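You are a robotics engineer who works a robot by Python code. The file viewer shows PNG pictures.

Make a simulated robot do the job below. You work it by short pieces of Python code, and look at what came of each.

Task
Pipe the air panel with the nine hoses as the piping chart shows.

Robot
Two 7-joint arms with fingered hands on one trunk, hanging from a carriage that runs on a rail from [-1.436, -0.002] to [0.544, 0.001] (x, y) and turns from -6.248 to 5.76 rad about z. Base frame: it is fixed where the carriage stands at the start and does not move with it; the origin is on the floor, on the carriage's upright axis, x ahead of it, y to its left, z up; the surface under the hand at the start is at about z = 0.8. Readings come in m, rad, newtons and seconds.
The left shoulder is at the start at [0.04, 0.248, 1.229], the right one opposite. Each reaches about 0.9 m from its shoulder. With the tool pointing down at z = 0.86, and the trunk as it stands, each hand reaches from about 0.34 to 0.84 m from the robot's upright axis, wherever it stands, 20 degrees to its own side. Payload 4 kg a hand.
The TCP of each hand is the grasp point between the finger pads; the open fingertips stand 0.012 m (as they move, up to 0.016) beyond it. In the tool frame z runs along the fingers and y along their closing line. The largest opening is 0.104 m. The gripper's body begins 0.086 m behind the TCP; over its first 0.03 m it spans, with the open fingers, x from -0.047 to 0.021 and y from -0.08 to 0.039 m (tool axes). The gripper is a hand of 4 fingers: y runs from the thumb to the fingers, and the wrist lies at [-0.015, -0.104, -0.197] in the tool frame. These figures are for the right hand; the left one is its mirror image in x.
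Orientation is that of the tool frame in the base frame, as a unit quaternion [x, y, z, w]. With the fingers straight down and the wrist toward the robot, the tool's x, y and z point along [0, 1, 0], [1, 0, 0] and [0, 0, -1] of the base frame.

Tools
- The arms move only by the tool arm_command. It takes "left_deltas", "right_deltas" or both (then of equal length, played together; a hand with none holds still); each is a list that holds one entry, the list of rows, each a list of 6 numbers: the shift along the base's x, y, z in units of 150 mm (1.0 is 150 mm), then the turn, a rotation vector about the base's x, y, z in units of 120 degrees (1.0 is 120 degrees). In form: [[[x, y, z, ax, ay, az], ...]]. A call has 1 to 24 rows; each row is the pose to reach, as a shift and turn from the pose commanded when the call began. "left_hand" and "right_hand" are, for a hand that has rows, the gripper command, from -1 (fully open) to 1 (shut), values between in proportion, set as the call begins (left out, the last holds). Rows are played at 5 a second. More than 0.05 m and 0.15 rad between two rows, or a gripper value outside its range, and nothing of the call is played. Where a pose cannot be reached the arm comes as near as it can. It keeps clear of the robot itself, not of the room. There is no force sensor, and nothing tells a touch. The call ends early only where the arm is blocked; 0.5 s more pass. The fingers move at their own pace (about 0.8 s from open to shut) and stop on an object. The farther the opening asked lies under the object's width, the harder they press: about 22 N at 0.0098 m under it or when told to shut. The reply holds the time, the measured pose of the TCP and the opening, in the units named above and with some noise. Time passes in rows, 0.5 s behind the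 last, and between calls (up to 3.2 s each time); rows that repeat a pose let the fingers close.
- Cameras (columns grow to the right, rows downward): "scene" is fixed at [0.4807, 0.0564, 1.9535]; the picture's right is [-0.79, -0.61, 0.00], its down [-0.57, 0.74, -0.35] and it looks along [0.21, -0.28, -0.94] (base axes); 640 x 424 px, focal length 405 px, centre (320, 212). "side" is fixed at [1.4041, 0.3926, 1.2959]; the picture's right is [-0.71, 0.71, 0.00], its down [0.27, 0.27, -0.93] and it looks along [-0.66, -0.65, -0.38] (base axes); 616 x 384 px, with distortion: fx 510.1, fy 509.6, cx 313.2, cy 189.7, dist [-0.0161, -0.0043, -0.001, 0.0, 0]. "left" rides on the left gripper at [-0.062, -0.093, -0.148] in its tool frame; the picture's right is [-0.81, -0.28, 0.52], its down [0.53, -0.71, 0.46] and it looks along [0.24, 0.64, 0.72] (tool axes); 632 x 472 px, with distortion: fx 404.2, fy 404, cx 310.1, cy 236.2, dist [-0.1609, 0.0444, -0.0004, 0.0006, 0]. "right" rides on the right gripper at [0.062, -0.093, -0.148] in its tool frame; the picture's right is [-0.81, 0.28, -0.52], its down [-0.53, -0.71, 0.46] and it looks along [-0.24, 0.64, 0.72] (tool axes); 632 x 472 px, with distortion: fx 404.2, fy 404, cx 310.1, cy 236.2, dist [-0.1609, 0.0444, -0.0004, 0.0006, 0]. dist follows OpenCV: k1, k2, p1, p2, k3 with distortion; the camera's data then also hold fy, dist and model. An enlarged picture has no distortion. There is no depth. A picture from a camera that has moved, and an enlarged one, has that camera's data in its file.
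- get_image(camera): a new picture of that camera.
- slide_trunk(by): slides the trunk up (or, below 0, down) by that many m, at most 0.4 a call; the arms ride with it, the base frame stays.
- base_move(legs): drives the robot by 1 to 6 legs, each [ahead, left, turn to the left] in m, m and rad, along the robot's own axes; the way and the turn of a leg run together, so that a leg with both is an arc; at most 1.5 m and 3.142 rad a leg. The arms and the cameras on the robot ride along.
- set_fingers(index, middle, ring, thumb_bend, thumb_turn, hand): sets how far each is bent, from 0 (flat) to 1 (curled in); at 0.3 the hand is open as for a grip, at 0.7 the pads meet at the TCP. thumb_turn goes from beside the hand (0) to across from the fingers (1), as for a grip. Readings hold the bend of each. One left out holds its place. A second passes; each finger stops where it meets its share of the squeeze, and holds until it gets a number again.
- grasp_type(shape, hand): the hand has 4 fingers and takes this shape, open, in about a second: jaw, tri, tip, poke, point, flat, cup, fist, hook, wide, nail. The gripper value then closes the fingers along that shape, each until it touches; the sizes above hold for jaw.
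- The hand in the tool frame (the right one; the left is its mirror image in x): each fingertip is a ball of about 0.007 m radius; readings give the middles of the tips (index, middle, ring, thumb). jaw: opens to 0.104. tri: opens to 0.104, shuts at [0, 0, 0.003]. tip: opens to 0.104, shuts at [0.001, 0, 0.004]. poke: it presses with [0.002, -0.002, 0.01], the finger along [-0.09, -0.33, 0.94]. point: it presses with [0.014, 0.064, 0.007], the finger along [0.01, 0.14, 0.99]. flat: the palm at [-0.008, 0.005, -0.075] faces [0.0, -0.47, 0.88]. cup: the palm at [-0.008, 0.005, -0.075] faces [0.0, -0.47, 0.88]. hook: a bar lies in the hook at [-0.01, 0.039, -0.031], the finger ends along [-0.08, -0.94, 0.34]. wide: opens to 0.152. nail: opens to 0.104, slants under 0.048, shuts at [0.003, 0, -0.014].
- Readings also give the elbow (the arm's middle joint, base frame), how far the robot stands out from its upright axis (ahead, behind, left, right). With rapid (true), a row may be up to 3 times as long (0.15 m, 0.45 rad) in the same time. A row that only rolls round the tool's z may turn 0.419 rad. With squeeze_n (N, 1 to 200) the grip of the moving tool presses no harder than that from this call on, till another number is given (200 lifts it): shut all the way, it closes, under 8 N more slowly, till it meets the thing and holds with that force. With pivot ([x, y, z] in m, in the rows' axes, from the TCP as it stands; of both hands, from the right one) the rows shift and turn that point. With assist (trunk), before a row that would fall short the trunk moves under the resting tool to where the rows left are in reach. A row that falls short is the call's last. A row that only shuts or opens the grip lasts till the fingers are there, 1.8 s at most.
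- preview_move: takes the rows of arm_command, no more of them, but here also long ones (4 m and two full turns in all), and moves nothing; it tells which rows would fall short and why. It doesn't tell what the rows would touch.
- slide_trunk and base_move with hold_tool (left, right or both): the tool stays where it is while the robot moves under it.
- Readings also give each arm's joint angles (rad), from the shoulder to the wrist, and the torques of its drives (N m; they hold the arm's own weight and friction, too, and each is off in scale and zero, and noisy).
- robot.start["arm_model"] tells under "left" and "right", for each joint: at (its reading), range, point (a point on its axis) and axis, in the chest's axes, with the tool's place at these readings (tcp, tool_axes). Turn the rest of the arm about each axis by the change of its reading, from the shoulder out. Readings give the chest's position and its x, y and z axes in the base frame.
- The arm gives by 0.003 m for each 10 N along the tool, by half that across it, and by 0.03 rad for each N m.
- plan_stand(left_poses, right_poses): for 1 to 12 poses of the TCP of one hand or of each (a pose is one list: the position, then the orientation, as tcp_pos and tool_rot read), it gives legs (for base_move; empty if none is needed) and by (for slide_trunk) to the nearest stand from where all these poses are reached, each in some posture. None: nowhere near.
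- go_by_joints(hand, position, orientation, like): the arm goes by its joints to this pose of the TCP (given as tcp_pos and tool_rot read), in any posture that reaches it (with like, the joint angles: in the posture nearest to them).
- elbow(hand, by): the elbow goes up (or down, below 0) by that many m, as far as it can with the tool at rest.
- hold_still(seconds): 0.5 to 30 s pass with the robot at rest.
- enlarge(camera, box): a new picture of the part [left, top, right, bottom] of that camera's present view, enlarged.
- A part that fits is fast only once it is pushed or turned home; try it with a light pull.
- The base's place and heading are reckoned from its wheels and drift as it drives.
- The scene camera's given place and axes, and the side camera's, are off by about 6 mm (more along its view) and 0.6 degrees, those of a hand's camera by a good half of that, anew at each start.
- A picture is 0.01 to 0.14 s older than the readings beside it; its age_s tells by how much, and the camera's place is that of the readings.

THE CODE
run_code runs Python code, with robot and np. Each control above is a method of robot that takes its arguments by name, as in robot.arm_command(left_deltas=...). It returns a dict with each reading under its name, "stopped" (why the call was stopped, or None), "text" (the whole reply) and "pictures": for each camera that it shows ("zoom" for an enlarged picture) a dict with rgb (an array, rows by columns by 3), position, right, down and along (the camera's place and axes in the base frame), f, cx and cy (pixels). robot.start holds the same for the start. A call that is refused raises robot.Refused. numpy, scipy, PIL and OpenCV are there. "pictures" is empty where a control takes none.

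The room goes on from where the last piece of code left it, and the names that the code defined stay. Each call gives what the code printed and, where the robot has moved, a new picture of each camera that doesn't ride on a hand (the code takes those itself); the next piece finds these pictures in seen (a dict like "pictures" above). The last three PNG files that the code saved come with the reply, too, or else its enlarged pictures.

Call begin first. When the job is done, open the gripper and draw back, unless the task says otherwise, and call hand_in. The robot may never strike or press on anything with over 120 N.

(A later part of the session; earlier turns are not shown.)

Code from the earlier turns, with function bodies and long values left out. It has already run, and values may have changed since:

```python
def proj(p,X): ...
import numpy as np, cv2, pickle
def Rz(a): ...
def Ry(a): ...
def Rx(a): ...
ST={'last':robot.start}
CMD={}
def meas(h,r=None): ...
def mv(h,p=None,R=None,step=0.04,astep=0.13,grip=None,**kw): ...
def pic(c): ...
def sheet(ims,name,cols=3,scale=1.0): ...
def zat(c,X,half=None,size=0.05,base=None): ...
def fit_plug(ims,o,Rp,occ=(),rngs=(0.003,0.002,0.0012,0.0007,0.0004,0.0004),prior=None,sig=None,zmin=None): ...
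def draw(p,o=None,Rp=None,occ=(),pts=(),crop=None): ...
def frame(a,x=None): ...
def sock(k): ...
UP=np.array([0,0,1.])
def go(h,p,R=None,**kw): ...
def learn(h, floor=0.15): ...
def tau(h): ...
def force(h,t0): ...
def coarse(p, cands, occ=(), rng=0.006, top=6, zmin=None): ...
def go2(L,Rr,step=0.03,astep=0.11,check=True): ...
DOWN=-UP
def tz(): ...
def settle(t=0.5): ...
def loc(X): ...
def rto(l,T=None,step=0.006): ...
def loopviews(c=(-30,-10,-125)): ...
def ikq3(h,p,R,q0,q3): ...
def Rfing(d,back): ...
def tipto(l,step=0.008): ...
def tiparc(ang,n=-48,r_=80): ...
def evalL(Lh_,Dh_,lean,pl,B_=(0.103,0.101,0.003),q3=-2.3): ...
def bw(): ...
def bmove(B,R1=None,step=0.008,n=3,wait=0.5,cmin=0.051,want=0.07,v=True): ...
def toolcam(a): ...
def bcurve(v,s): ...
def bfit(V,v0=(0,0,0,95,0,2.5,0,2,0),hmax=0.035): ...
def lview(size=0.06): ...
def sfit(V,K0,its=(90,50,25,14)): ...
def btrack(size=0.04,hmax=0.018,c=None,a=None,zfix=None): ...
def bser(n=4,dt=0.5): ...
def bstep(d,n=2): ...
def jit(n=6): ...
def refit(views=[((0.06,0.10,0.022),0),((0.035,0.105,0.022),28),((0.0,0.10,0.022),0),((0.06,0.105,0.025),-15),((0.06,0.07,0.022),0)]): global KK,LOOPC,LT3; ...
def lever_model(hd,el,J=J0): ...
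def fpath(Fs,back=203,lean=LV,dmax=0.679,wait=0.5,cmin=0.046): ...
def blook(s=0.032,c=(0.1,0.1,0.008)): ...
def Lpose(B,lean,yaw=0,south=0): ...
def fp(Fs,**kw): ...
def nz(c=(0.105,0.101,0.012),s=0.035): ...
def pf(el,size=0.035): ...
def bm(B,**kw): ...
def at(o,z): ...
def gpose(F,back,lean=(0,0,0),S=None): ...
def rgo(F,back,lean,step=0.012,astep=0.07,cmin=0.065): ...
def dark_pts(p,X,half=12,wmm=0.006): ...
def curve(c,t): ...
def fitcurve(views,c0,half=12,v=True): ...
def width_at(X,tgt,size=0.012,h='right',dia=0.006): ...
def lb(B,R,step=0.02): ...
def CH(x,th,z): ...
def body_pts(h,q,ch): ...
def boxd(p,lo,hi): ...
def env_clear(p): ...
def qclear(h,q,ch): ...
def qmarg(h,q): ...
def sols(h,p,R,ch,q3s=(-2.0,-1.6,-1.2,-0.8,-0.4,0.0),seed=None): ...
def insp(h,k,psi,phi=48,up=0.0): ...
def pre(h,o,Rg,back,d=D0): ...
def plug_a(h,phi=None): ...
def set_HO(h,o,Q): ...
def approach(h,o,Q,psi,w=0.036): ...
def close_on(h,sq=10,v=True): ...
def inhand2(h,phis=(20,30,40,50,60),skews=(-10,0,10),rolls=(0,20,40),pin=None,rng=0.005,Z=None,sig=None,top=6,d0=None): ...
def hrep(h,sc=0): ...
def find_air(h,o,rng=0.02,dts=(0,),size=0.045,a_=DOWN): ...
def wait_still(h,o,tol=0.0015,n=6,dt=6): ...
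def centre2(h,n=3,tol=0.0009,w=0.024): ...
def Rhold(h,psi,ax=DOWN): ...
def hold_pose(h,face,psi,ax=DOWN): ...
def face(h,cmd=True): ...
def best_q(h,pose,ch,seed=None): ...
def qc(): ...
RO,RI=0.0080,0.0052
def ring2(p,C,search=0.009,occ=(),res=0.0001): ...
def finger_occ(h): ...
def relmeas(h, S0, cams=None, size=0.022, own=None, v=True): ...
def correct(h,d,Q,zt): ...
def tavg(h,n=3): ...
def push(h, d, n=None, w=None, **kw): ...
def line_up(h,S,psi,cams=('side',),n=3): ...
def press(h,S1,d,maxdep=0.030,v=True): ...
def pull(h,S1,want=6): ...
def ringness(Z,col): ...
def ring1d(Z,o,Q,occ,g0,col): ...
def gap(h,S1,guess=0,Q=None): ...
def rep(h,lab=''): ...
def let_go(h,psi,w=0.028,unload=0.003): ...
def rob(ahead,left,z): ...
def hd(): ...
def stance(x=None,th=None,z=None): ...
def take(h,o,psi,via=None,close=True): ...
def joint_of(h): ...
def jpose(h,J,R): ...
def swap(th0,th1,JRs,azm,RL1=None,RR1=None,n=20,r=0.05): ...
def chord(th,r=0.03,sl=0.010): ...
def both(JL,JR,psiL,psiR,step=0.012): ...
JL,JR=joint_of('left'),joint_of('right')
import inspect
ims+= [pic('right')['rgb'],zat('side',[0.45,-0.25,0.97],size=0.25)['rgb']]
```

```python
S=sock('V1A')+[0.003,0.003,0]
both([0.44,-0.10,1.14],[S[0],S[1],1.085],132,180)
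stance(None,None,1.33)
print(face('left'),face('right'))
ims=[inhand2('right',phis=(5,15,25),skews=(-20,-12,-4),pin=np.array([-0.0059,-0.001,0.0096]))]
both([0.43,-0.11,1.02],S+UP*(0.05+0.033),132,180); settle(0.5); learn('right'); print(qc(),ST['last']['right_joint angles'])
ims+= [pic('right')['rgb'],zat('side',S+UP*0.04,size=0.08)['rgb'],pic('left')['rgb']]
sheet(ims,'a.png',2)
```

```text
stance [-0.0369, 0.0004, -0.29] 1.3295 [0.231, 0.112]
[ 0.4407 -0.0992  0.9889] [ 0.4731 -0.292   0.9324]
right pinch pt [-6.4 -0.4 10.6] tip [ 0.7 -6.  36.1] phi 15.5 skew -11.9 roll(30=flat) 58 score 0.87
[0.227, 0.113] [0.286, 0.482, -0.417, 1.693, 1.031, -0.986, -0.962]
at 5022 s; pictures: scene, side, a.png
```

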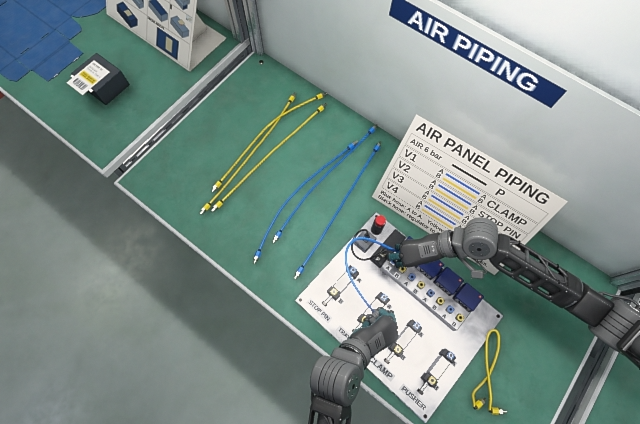

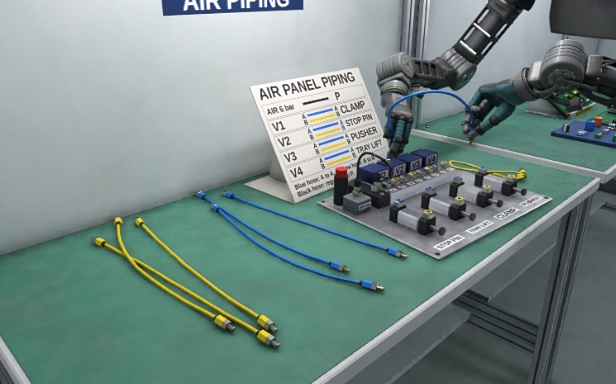

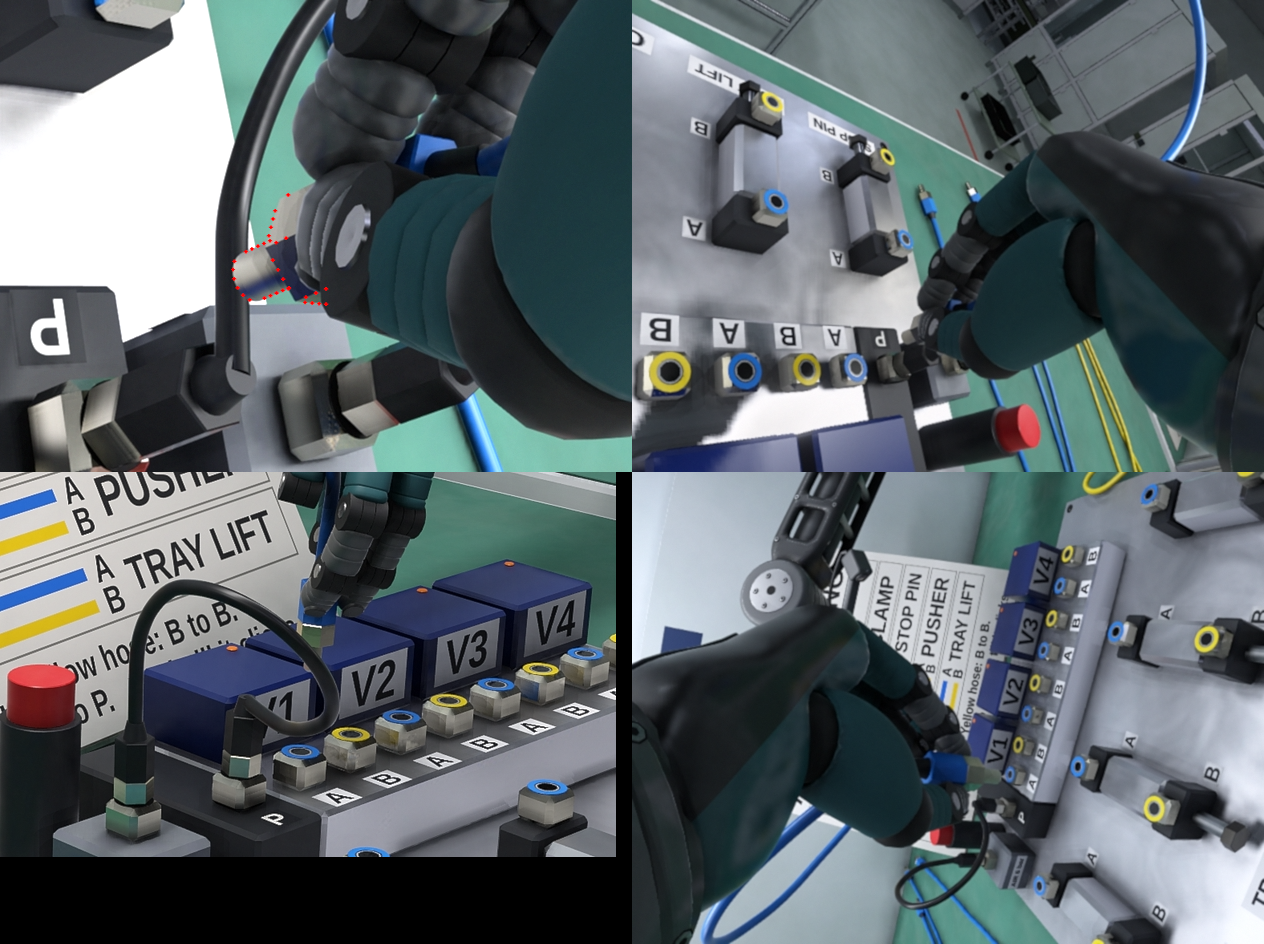

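```python
ims=[zat('side',sock('P')+UP*0.012,size=0.025),zat('side',sock('REG')+UP*0.012,size=0.025),zat('right',sock('P')+UP*0.012,size=0.03),zat('left',sock('P')+UP*0.012,size=0.03)]
sheet(ims,'a.png',2)
```

```text
at 5022 s; pictures: a.png
```

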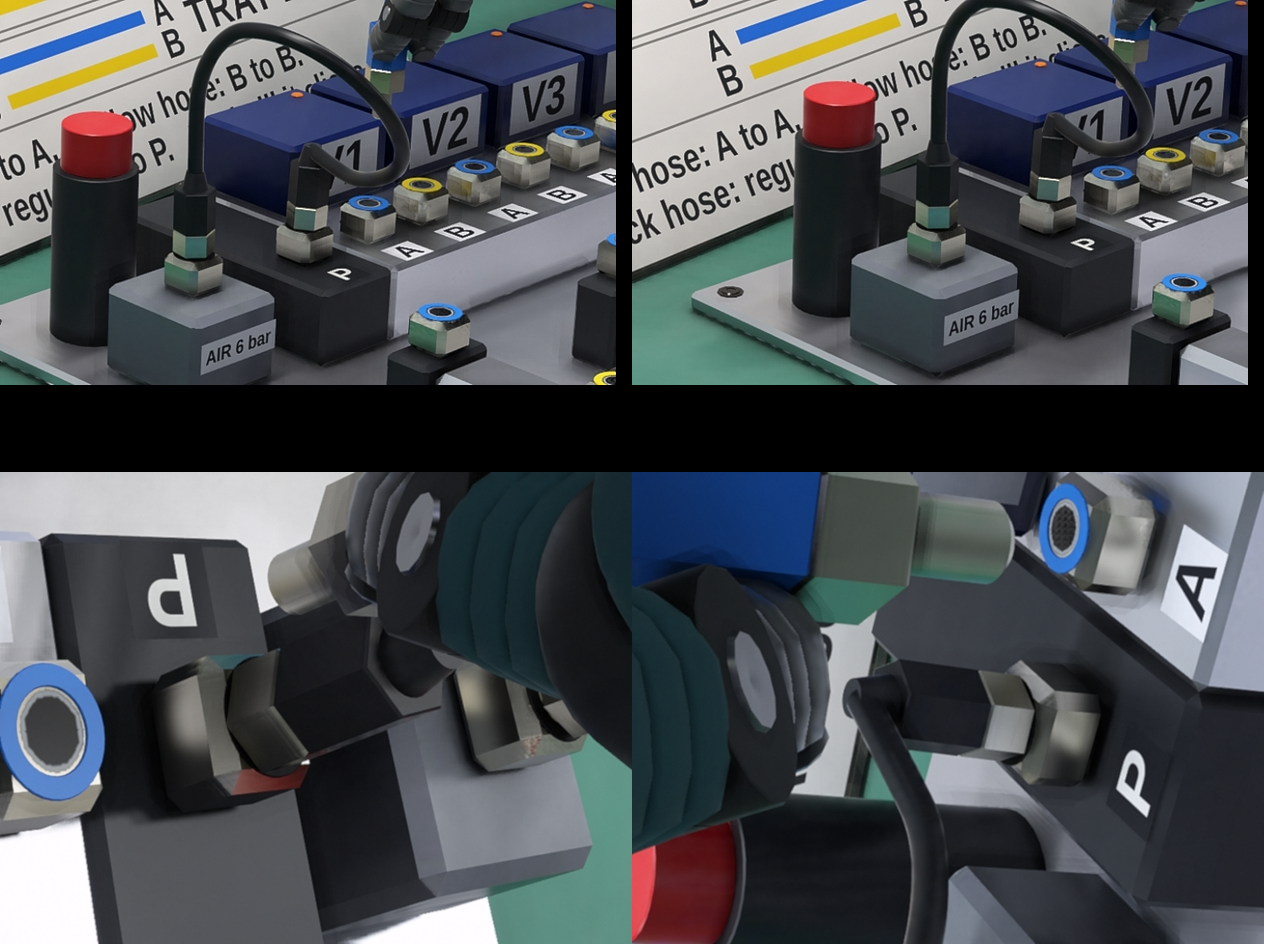

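```python
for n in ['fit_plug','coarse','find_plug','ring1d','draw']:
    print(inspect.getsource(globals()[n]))
out=[]
for c,Z in (('side',ims[0]),('right',ims[2]),('left',ims[3])):
    o0=sock('P')+[0.002,0.003,0]
    C=[(o0,Rx(-t)@frame(DOWN)@Rz(r)) for t in (0,10) for r in (0,15,30,45)]
    F=[fit_plug([Z],o,Q,[],rngs=(0.002,0.001,0.0007,0.0004,0.0004),sig=[0.002]*3+[0.2]*3,zmin=o0[2]+0.0005) for s,o,Q in coarse(Z,C,[],0.012,4,o0[2]+0.0005)]
    o,Q,s=max(F,key=lambda r:r[2]); print(c,np.round(o,4),np.round(np.degrees(Q[:2,2]),1),round(s,2)); out.append(draw(Z,o,Q,[]))
sheet(out,'a.png',2)
```

```text
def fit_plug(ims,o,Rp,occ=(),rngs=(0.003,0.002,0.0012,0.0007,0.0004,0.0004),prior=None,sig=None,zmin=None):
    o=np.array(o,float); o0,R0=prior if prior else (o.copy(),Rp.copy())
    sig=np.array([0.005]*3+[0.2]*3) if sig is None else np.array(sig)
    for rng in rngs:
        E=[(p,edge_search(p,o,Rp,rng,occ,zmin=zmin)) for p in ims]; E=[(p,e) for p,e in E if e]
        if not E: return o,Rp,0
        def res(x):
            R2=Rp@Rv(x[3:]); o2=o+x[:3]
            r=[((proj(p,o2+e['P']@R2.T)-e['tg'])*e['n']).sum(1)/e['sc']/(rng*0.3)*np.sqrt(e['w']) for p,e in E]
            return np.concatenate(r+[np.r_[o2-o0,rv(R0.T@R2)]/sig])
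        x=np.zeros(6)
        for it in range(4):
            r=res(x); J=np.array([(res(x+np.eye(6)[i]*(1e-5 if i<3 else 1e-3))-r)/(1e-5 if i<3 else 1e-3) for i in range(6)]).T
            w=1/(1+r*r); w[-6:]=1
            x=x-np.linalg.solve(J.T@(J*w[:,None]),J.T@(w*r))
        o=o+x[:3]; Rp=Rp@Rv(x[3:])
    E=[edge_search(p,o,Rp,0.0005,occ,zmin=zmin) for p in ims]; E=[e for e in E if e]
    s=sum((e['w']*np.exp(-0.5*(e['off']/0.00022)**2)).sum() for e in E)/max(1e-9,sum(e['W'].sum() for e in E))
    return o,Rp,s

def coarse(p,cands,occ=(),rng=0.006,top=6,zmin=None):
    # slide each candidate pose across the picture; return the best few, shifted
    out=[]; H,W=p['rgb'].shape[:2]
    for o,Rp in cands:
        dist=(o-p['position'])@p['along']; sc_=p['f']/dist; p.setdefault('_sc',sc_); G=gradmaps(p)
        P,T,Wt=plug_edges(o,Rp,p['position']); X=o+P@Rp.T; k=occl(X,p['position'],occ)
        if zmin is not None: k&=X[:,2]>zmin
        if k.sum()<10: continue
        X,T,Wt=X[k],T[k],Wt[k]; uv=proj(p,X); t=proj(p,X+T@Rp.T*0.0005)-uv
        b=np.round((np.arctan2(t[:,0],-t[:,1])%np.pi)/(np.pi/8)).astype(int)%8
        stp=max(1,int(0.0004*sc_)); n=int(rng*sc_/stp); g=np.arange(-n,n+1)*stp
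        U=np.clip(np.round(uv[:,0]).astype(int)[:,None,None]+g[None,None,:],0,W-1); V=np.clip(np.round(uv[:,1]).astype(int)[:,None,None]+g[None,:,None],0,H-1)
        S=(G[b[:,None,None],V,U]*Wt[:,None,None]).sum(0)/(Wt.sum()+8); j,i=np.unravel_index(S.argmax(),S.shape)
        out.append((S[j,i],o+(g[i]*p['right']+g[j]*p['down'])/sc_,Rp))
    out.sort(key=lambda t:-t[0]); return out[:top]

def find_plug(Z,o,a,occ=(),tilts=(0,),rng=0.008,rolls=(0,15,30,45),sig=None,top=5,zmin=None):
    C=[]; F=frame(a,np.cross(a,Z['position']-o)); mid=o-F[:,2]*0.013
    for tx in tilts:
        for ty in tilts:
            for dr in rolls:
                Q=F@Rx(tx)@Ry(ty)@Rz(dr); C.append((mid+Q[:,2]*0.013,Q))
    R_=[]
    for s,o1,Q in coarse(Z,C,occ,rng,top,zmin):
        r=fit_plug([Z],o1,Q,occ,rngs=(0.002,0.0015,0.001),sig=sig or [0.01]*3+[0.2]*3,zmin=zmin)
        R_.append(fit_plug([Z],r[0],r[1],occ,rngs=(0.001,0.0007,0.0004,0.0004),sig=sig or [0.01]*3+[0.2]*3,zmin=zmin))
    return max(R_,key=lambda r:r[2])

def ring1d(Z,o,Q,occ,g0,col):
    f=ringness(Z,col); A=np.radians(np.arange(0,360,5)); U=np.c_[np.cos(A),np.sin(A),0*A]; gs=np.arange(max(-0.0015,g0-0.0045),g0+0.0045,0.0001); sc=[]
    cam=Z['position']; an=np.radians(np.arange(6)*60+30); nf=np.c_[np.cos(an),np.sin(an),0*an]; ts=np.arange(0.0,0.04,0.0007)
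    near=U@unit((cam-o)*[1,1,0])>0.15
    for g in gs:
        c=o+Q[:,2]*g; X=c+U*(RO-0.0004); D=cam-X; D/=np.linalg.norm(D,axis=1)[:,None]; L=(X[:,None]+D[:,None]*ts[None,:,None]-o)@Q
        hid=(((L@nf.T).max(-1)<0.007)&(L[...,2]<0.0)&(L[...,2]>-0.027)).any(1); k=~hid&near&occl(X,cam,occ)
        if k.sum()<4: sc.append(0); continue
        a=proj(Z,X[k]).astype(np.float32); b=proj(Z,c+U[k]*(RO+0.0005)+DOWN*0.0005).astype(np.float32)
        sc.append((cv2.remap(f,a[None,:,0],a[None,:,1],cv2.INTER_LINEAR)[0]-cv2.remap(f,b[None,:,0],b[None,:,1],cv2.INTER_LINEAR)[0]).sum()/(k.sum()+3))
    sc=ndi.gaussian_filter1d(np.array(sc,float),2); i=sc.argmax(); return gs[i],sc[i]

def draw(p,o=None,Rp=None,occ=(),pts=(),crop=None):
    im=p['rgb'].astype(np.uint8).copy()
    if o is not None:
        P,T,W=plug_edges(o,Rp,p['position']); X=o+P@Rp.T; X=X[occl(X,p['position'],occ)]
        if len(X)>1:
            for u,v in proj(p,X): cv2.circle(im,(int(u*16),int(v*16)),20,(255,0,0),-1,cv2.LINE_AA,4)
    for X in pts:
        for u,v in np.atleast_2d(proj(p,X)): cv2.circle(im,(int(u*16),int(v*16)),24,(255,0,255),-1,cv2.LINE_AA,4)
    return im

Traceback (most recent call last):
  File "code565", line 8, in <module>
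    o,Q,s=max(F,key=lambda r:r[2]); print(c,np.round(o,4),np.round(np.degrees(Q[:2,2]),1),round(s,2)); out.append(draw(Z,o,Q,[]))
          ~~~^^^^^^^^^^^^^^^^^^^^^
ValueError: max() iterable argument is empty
at 5022 s; pictures: none, as the robot has not moved
```

```python
FD=frame(DOWN,np.array([1.,0,0]))
def seated_fit(Z,S,tl=((0,0),(10,0),(-10,0),(0,10),(0,-10)),rng=0.010,occ=[]):
    C=[(S,Rx(t[0])@Ry(t[1])@FD@Rz(r)) for t in tl for r in (0,15,30,45)]
    F=[fit_plug([Z],o,Q,occ,rngs=(0.002,0.001,0.0007,0.0004,0.0004),sig=[0.002]*3+[0.2]*3,zmin=S[2]-0.001) for s,o,Q in coarse(Z,C,occ,rng,5,S[2]-0.001)]
    return max(F,key=lambda r:r[2])
out=[]
for c,Z in (('side',ims[0]),('right',ims[2]),('left',ims[3])):
    o,Q,s=seated_fit(Z,sock('P')+[0.002,0.003,0]); print(c,np.round(o,4),np.round(np.degrees(Q[:2,2]),1),round(s,2)); out.append(draw(Z,o,Q,[]))
sheet(out,'a.png',2)
```

```text
side [ 0.5099 -0.2947  0.8543] [4.  0.6] 0.71
right [ 0.5081 -0.2967  0.854 ] [ 1.8 -0.6] 0.69
left [ 0.5069 -0.2948  0.8524] [2.  0.6] 0.74
at 5022 s; pictures: a.png
```

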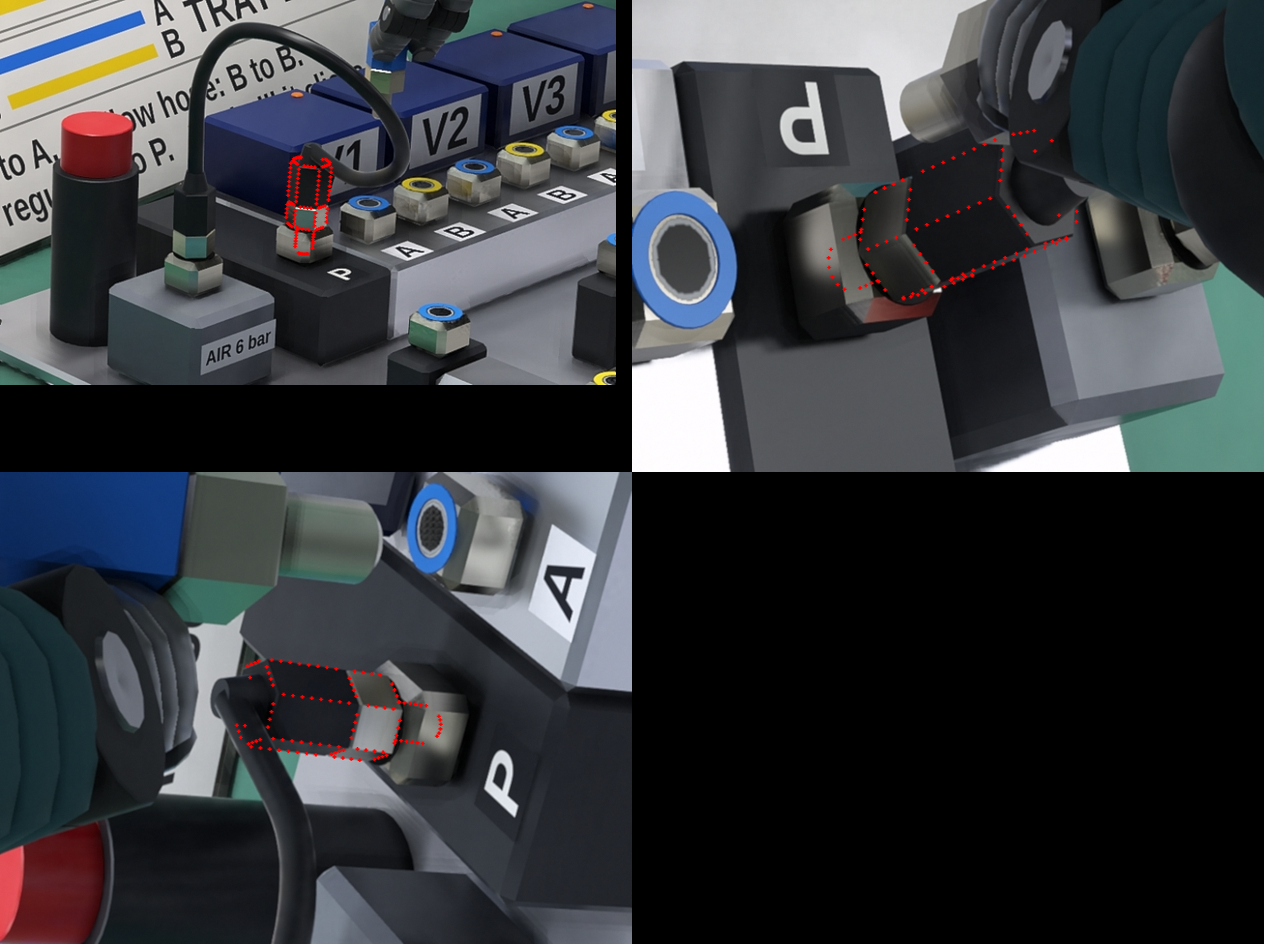

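```python
im0=inhand2('right',phis=(5,15,25),skews=(-20,-12,-4),pin=np.array([-0.006,-0.001,0.010]))
r=go('right',*hold_pose('right',S+UP*0.022,180),step=0.005,astep=0.04); settle(0.8); learn('right')
d,d0,S1,Q,ims=relmeas('right',S,cams=['side','left'])
sheet([im0]+ims,'a.png',2)
```

```text
right pinch pt [-5.9 -1.2  9.3] tip [ 1.  -6.6 34.9] phi 15.1 skew -11.5 roll(30=flat) 58 score 0.87
right pinch pt [-6.4 -0.6 10.7] tip [ 0.7 -5.7 36.2] phi 15.5 skew -10.9 roll(30=flat) 58 score 0.79
 own d [2.  5.5 8.5] ring 1.0 1.002 tilt [-0.1  0.9]
  side d [2.9 5.3 7.1] ring 0.72 plug 0.39 
  left d [3.1 7.  6. ] ring 0.92 plug 0.43 
 fused d [3.4 6.  6.7] n 3
at 5025 s; pictures: scene, side, a.png
```

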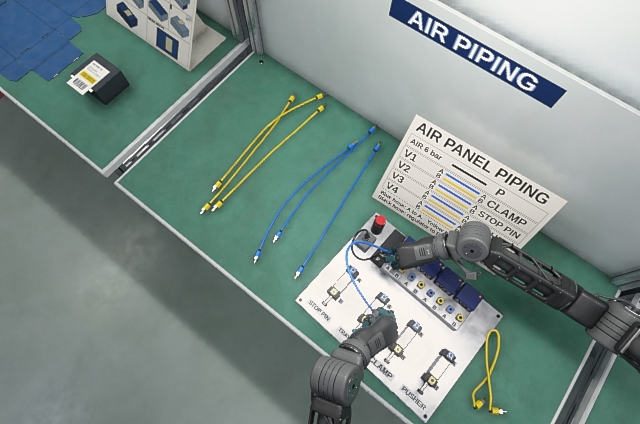

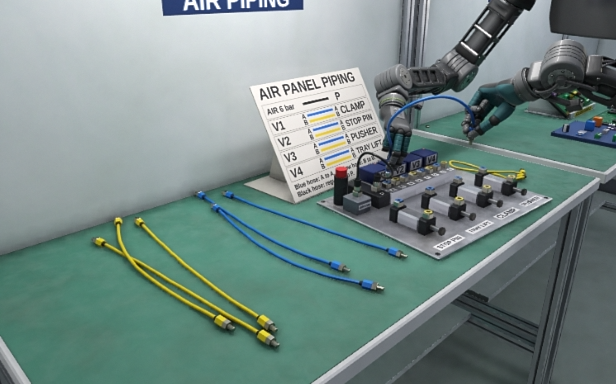

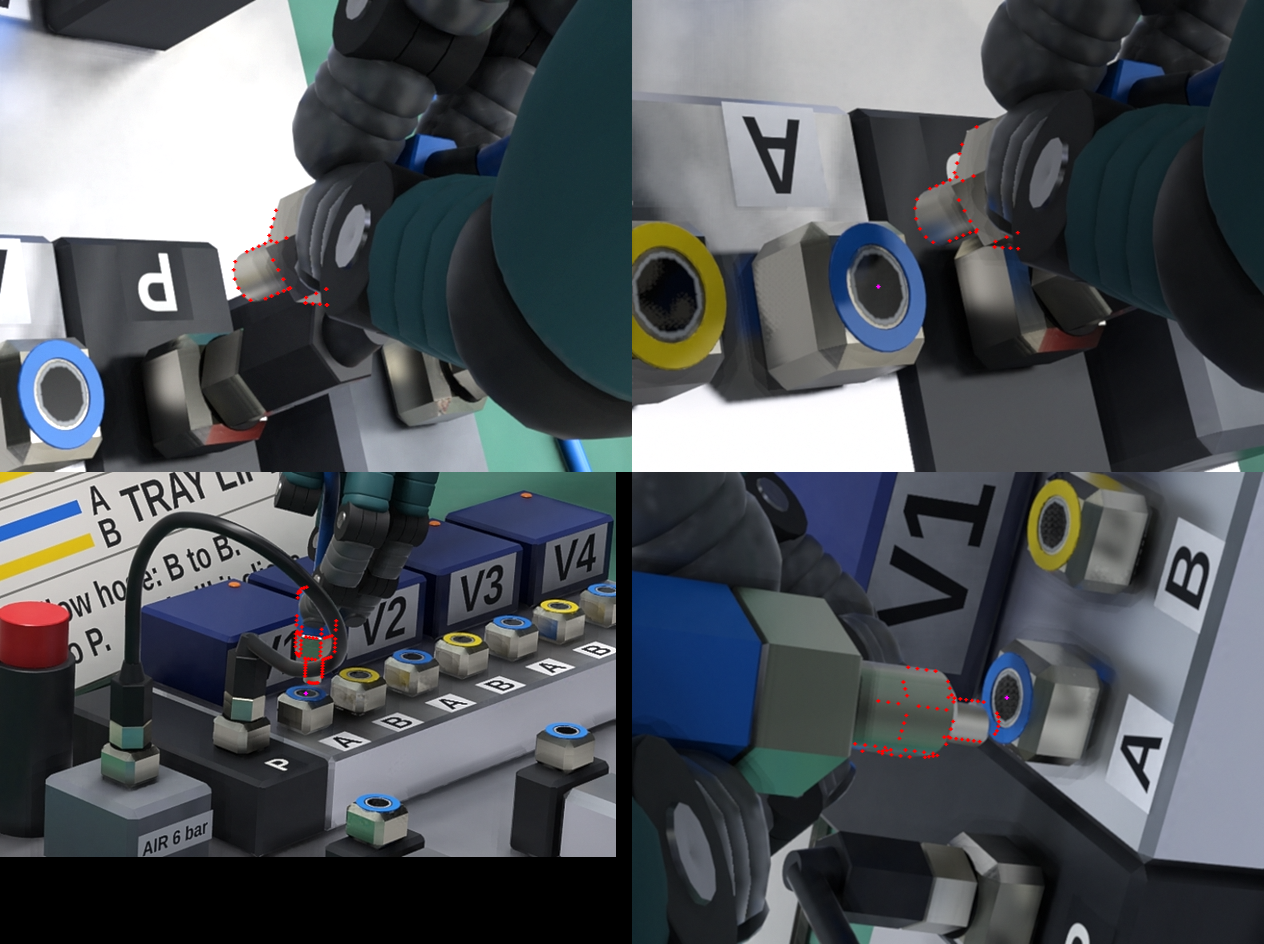

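```python
mv('left',CMD['left'][0]+[0,0,0.025],step=0.006)
correct('right',d,Q,0.004); settle(0.8)
d,d0,S1,Q,ims=relmeas('right',S1,cams=['side','left'])
sheet(ims,'a.png',2)
```

```text
right pinch pt [-5.9 -1.   9.7] tip [ 1.  -6.3 35.2] phi 15.2 skew -11.3 roll(30=flat) 59 score 0.82
 own d [-2.3 -1.2  7.9] ring 0.99 1.007 tilt [ 0.2 -0.5]
  side d [-0.3 -1.1  5.3] ring 0.71 plug 0.53 
  left d [ 0.2 -0.2  5.6] ring 0.94 plug 0.67 
 fused d [ 0.2 -0.6  5.5] n 3
at 5028 s; pictures: scene, side, a.png
```

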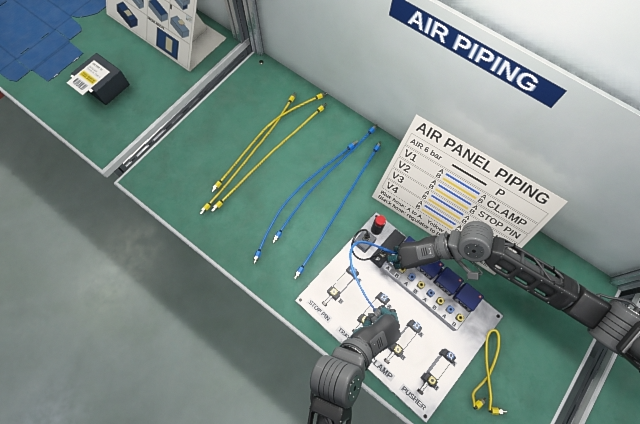

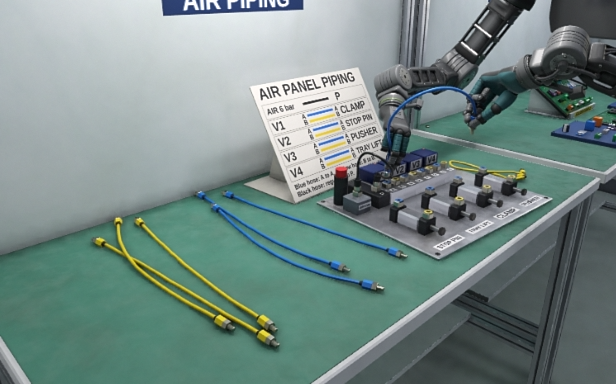

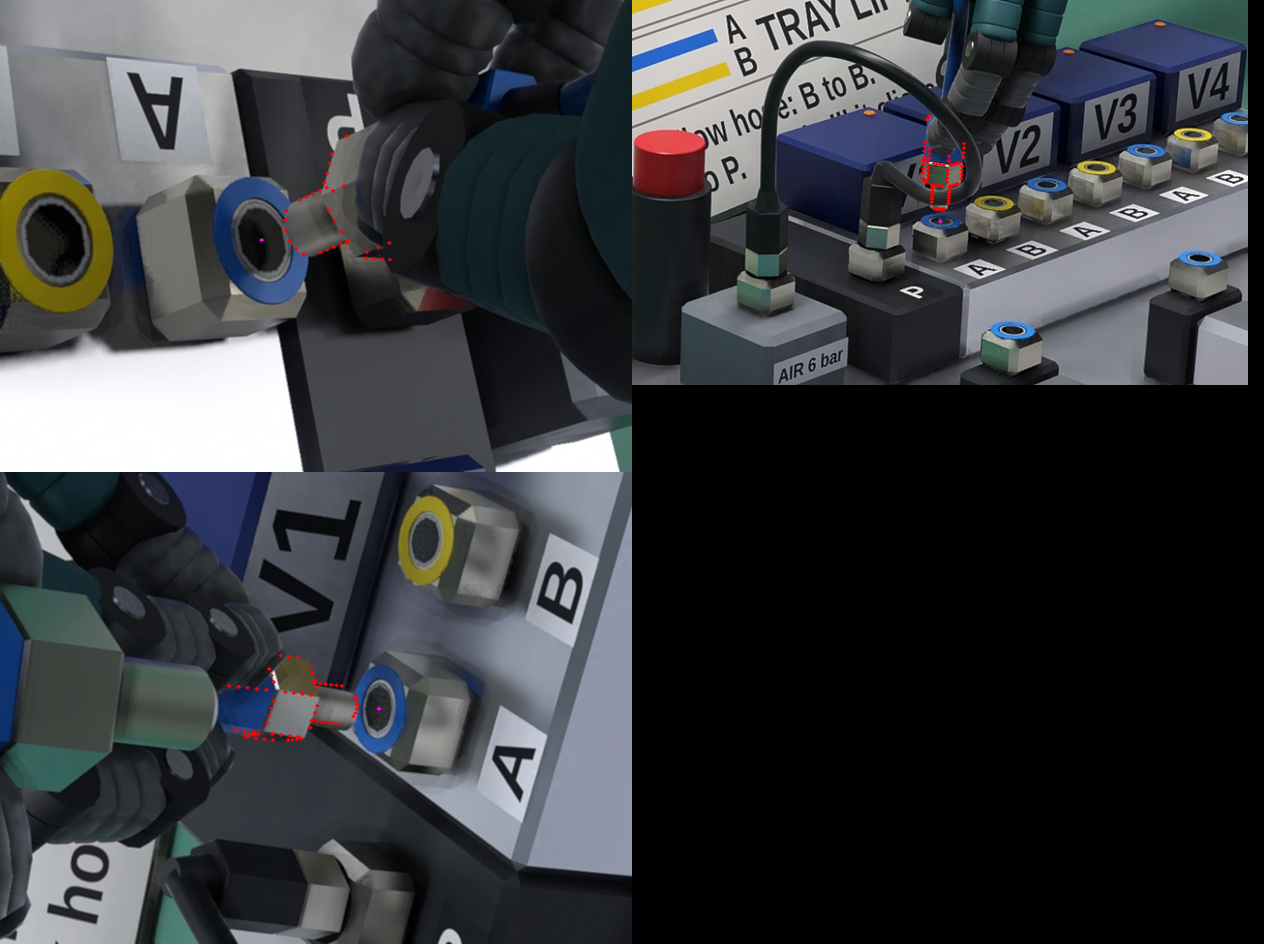

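```python
h='right'
def xgap(c,S,guess,occ=[],size=0.03):
    # gap of a plug in its socket, seen by camera c; the socket's xy is taken as the plug's
    Z=zat(c,S+UP*0.012,size=size); o,Q,s=seated_fit(Z,S+UP*guess,tl=((0,0),),rng=0.006,occ=occ)
    g,sc=ring1d(Z,o,Q,occ,max(guess,0.001),ST['col']); im=draw(Z,o,Q,occ); A=np.radians(np.arange(0,360,15))
    for u,v in proj(Z,o+Q[:,2]*g+np.c_[np.cos(A),np.sin(A),0*A]*RO): cv2.circle(im,(int(u),int(v)),1,(0,255,0),-1)
    print('  ',c,'gap',round(g*1000,1),round(s,2),round(sc,2),'tilt',np.round(np.degrees(Q[:2,2]),1)); return g,im
push(h,-d*[1,1,0]*0.7+DOWN*max(0,d[2]-0.001)); settle(0.5); ST['t00']=tau(h); ST['xm0']=meas(h)[0]; ST['xc0']=CMD[h][0].copy(); ST['S1']=S1
push(h,DOWN*0.005); F,g,sl,tl,dfl,im=rep(h); g2,im2=xgap('left',S1,0.008)
print(ST['last']['right_fingertips'])
sheet([im,im2,zat('side',S1+UP*0.012,size=0.03)],'a.png',2)
```

```text
F [-2.  -0.5  2.9] defl [-0.1  1.9 -0.2] gap 9.1 ( 8.2 ) 0.75 0.9 tilt [ 3.2 -0.2] slip -0.2
   left gap 10.3 0.41 0.87 tilt [ 3.1 -4.2]
[[0.0082, 0.0047, 0.0015], [-0.0101, 0.014, 0.0058], [-0.0248, -0.0041, -0.066], [0.0015, -0.0066, 0.0007]]
at 5031 s; pictures: scene, side, a.png
```

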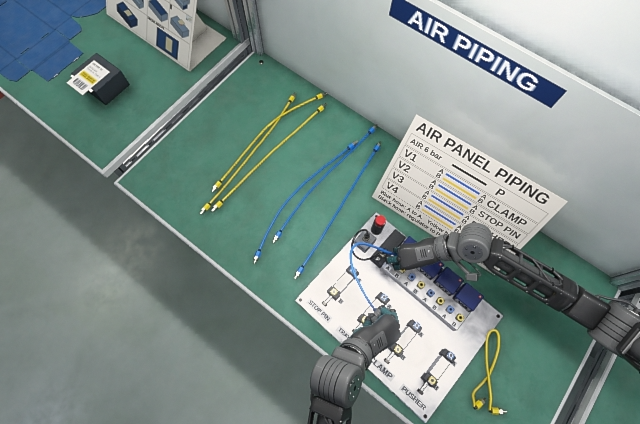

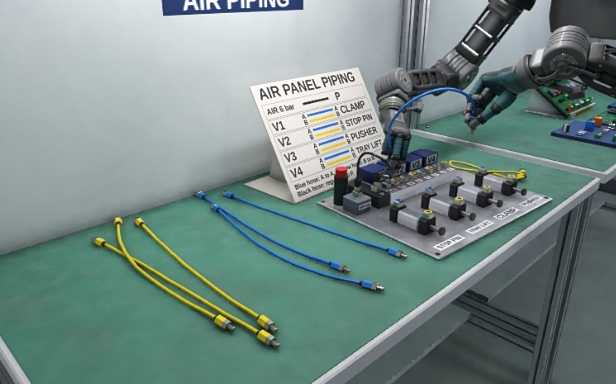

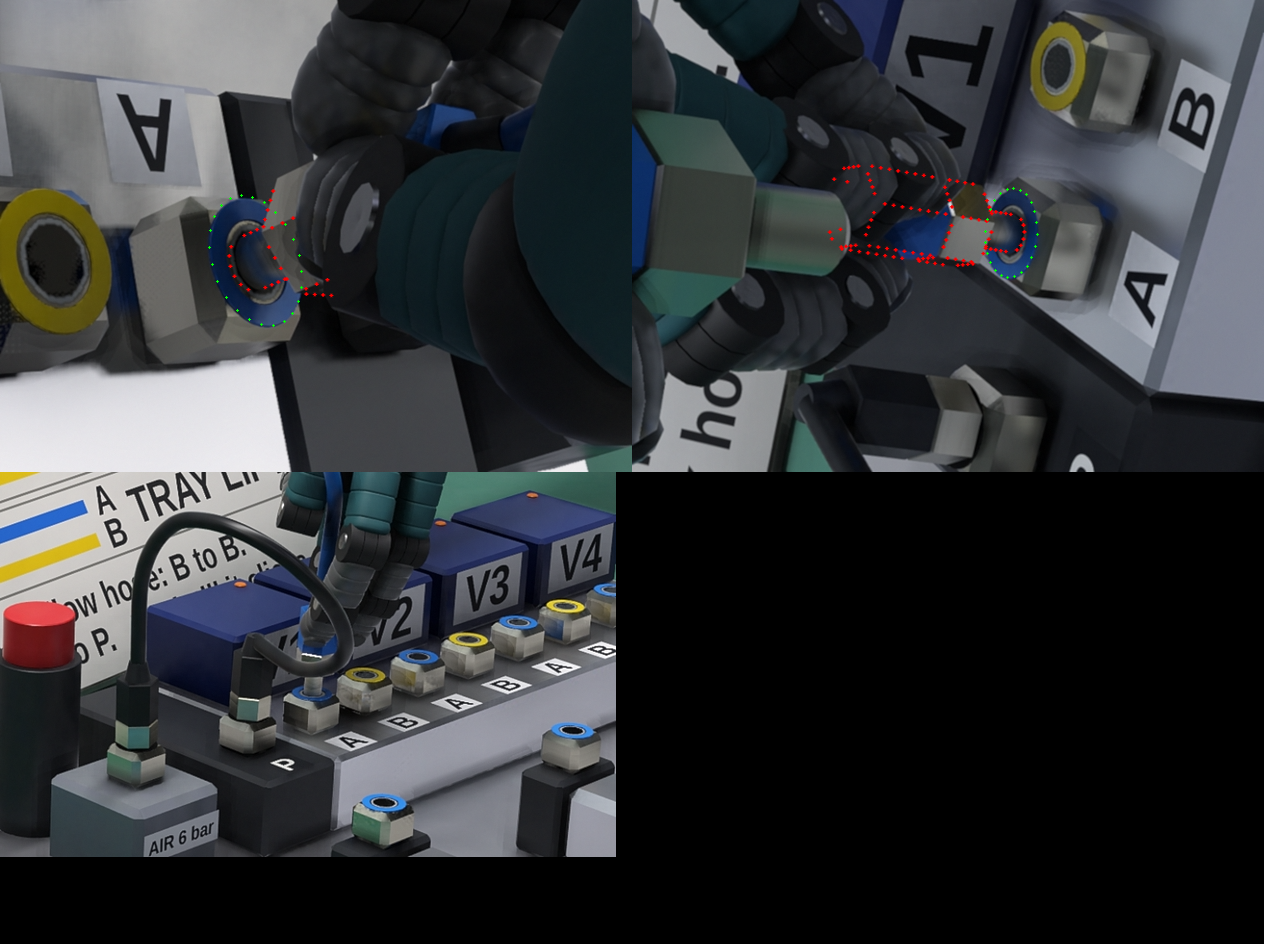

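```python
push(h,[0.0008,-0.0015,-0.003]); F,g,sl,tl,dfl,im=rep(h); g2,im2=xgap('left',S1,g); out=[im,im2]
print(ST['last']['right_fingertips'])
e=(meas(h)[0]-ST['xm0'])*[1,1,0]
push(h,-0.6*e+[0,0,-0.003]); F,g,sl,tl,dfl,im=rep(h); g2,im2=xgap('left',S1,g); out+=[im,im2]
print(ST['last']['right_fingertips'],np.round((meas(h)[0]-ST['xm0'])*1000,1))
sheet(out,'a.png',2)
```

```text
F [-3.4 -0.3  5.6] defl [-1.1  2.1  0.1] gap 7.8 ( 7.1 ) 0.84 0.9 tilt [2.3 1.2] slip -0.4
   left gap 7.6 0.39 0.88 tilt [1.2 0.3]
[[0.0082, 0.0047, 0.0015], [-0.0101, 0.014, 0.0058], [-0.0248, -0.0041, -0.066], [0.0015, -0.0066, 0.0007]]
 F [-4.1 -0.2  7.3] defl [-0.1  3.   1.1] gap 6.1 ( 5.4 ) 0.91 0.87 tilt [3.6 1.4] slip -0.4
   left gap 5.5 0.38 0.89 tilt [-0.4  1.1]
[[0.0082, 0.0047, 0.0015], [-0.0101, 0.014, 0.0058], [-0.0248, -0.0041, -0.066], [0.0015, -0.0066, 0.0007]] [ 0.9  1.1 -9.9]
at 5033 s; pictures: scene, side, a.png
```

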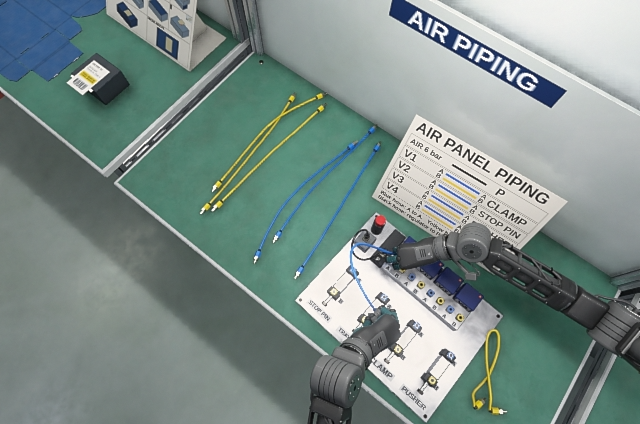

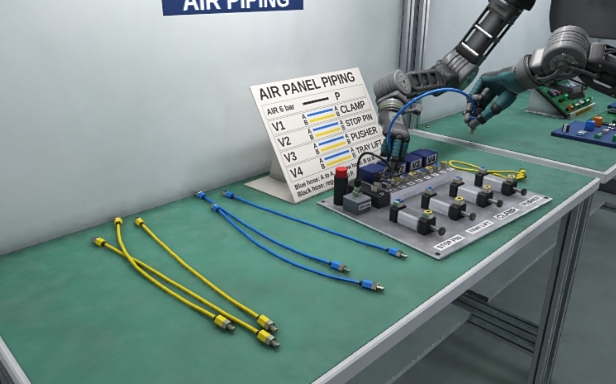

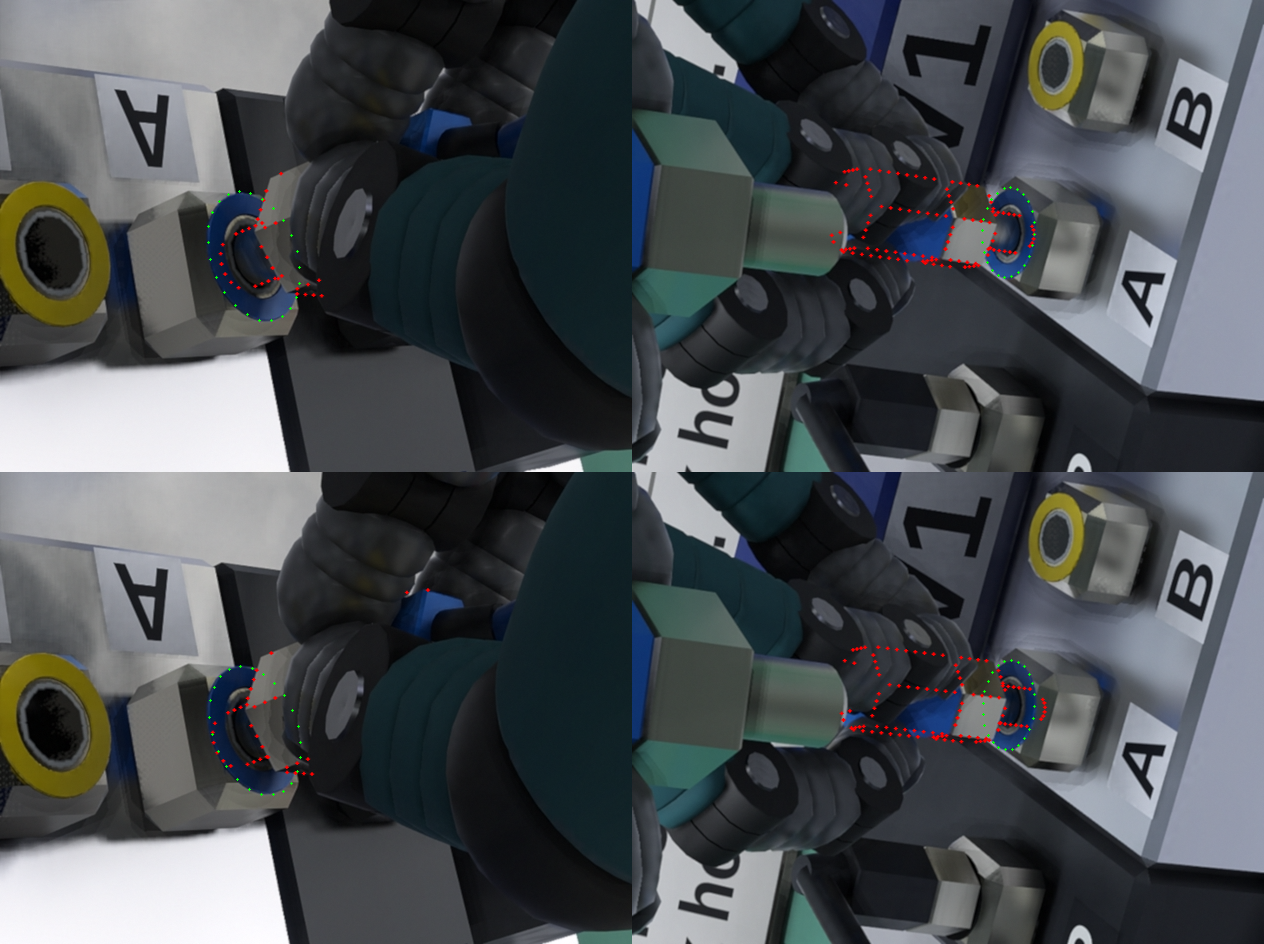

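```python
out=[]
for i in range(4):
    e=(meas(h)[0]-ST['xm0'])*[1,1,0]
    push(h,-0.6*e+[0,0,-0.003]); F,g,sl,tl,dfl,im=rep(h); g2,im2=xgap('left',S1,g); out+=[im,im2]
    print(ST['last']['right_fingertips'][:2],np.round((meas(h)[0]-ST['xm0'])*1000,1))
    if g2<0.0006 or sl<-0.004 or np.abs(tl).max()>8: break
sheet(out[-4:],'a.png',2)
```

```text
F [-2.5 -0.1 10.1] defl [0.6 1.2 3.9] gap 5.6 ( 5.0 ) 0.64 0.53 tilt [ 2.9 -0.9] slip -1.0
   left gap 6.0 0.4 0.9 tilt [ 0.6 -1.7]
[[0.0082, 0.0047, 0.0015], [-0.0101, 0.014, 0.0058]] [  1.   -1.3 -10.1]
Traceback (most recent call last):
  File "code571", line 4, in <module>
    push(h,-0.6*e+[0,0,-0.003]); F,g,sl,tl,dfl,im=rep(h); g2,im2=xgap('left',S1,g); out+=[im,im2]
                                                  ~~~^^^
  File "code541", line 28, in rep
    F=force(h,ST['t00']); g,s,sc,tl,sl,im=gap(h,ST['S1']); dfl=(meas(h)[0]-CMD[h][0])-(ST['xm0']-ST['xc0'])
                                          ~~~^^^^^^^^^^^^
  File "code541", line 21, in gap
    o,Q,s=max([fit_plug([Z],c[1],c[2],occ,rngs=(0.001,0.0007,0.0004,0.0004),sig=[0.001]*3+[0.1]*3,zmin=S1[2]+0.001) for c in cs],key=lambda r:r[2])
          ~~~^^^^^^^^^^^^^^^^^^^^^^^^^^^^^^^^^^^^^^^^^^^^^^^^^^^^^^^^^^^^^^^^^^^^^^^^^^^^^^^^^^^^^^^^^^^^^^^^^^^^^^^^^^^^^^^^^^^^^^^^^^^^^^^^^^^^^^
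ValueError: max() iterable argument is empty
at 5034 s; pictures: scene, side, 7351_zoom.png, 7353_zoom.png, 7356_zoom.png
```

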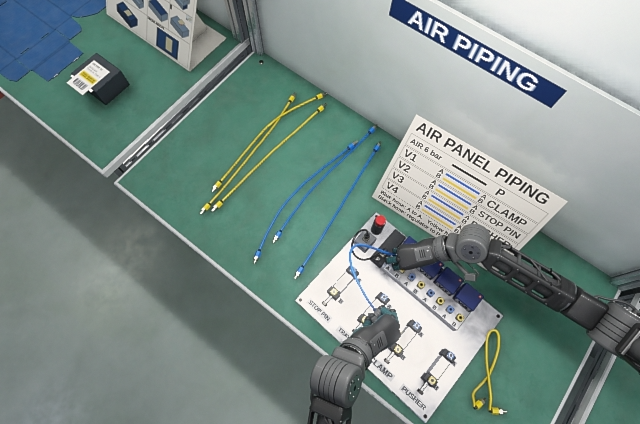

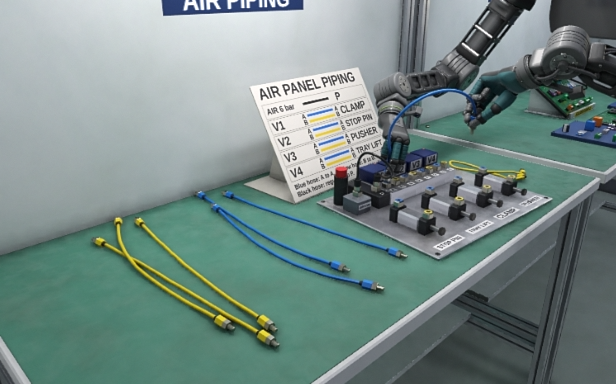

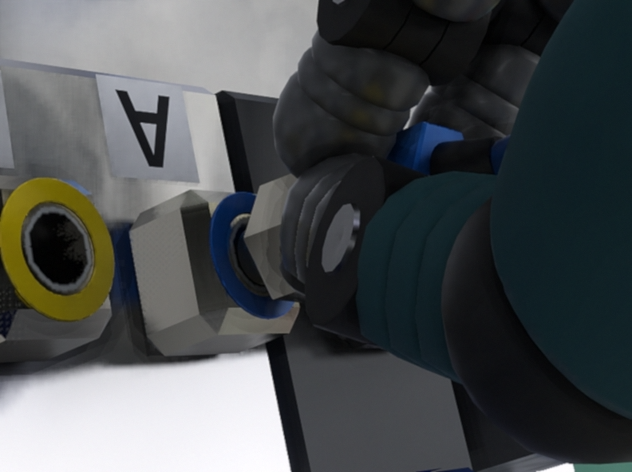

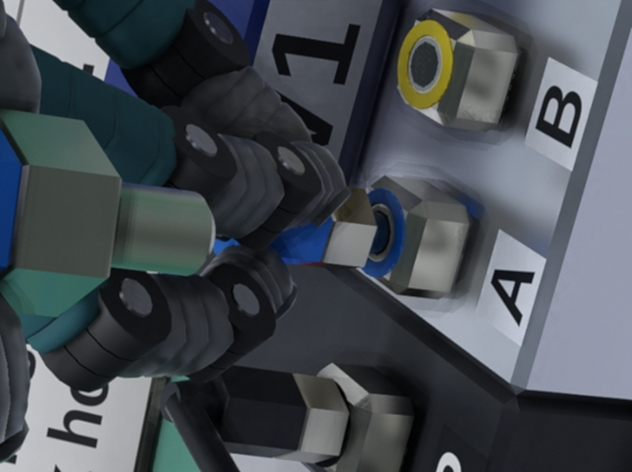

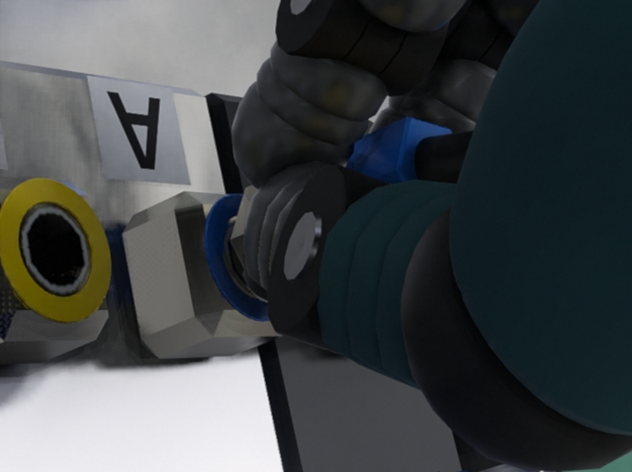

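```python
print(force(h,ST['t00']),ST['last']['right_fingertips'],np.round((meas(h)[0]-ST['xm0'])*1000,1),np.round((CMD[h][0]-ST['xc0'])*1000,1))
g2,im2=xgap('left',S1,0.005)
sheet([im2,zat('left',S1+UP*0.015,size=0.03),zat('side',S1+UP*0.012,size=0.03)],'a.png',2)
```

```text
[-2.5933 -0.5713  5.9802] [[0.0082, 0.0047, 0.0015], [-0.0101, 0.014, 0.0058], [-0.0248, -0.0041, -0.066], [0.0018, -0.0053, 0.0009]] [ -0.6  -0.8 -16.4] [ -0.2  -1.7 -17. ]
   left gap 3.3 0.33 0.06 tilt [-3.9  1.6]
at 5034 s; pictures: a.png
```

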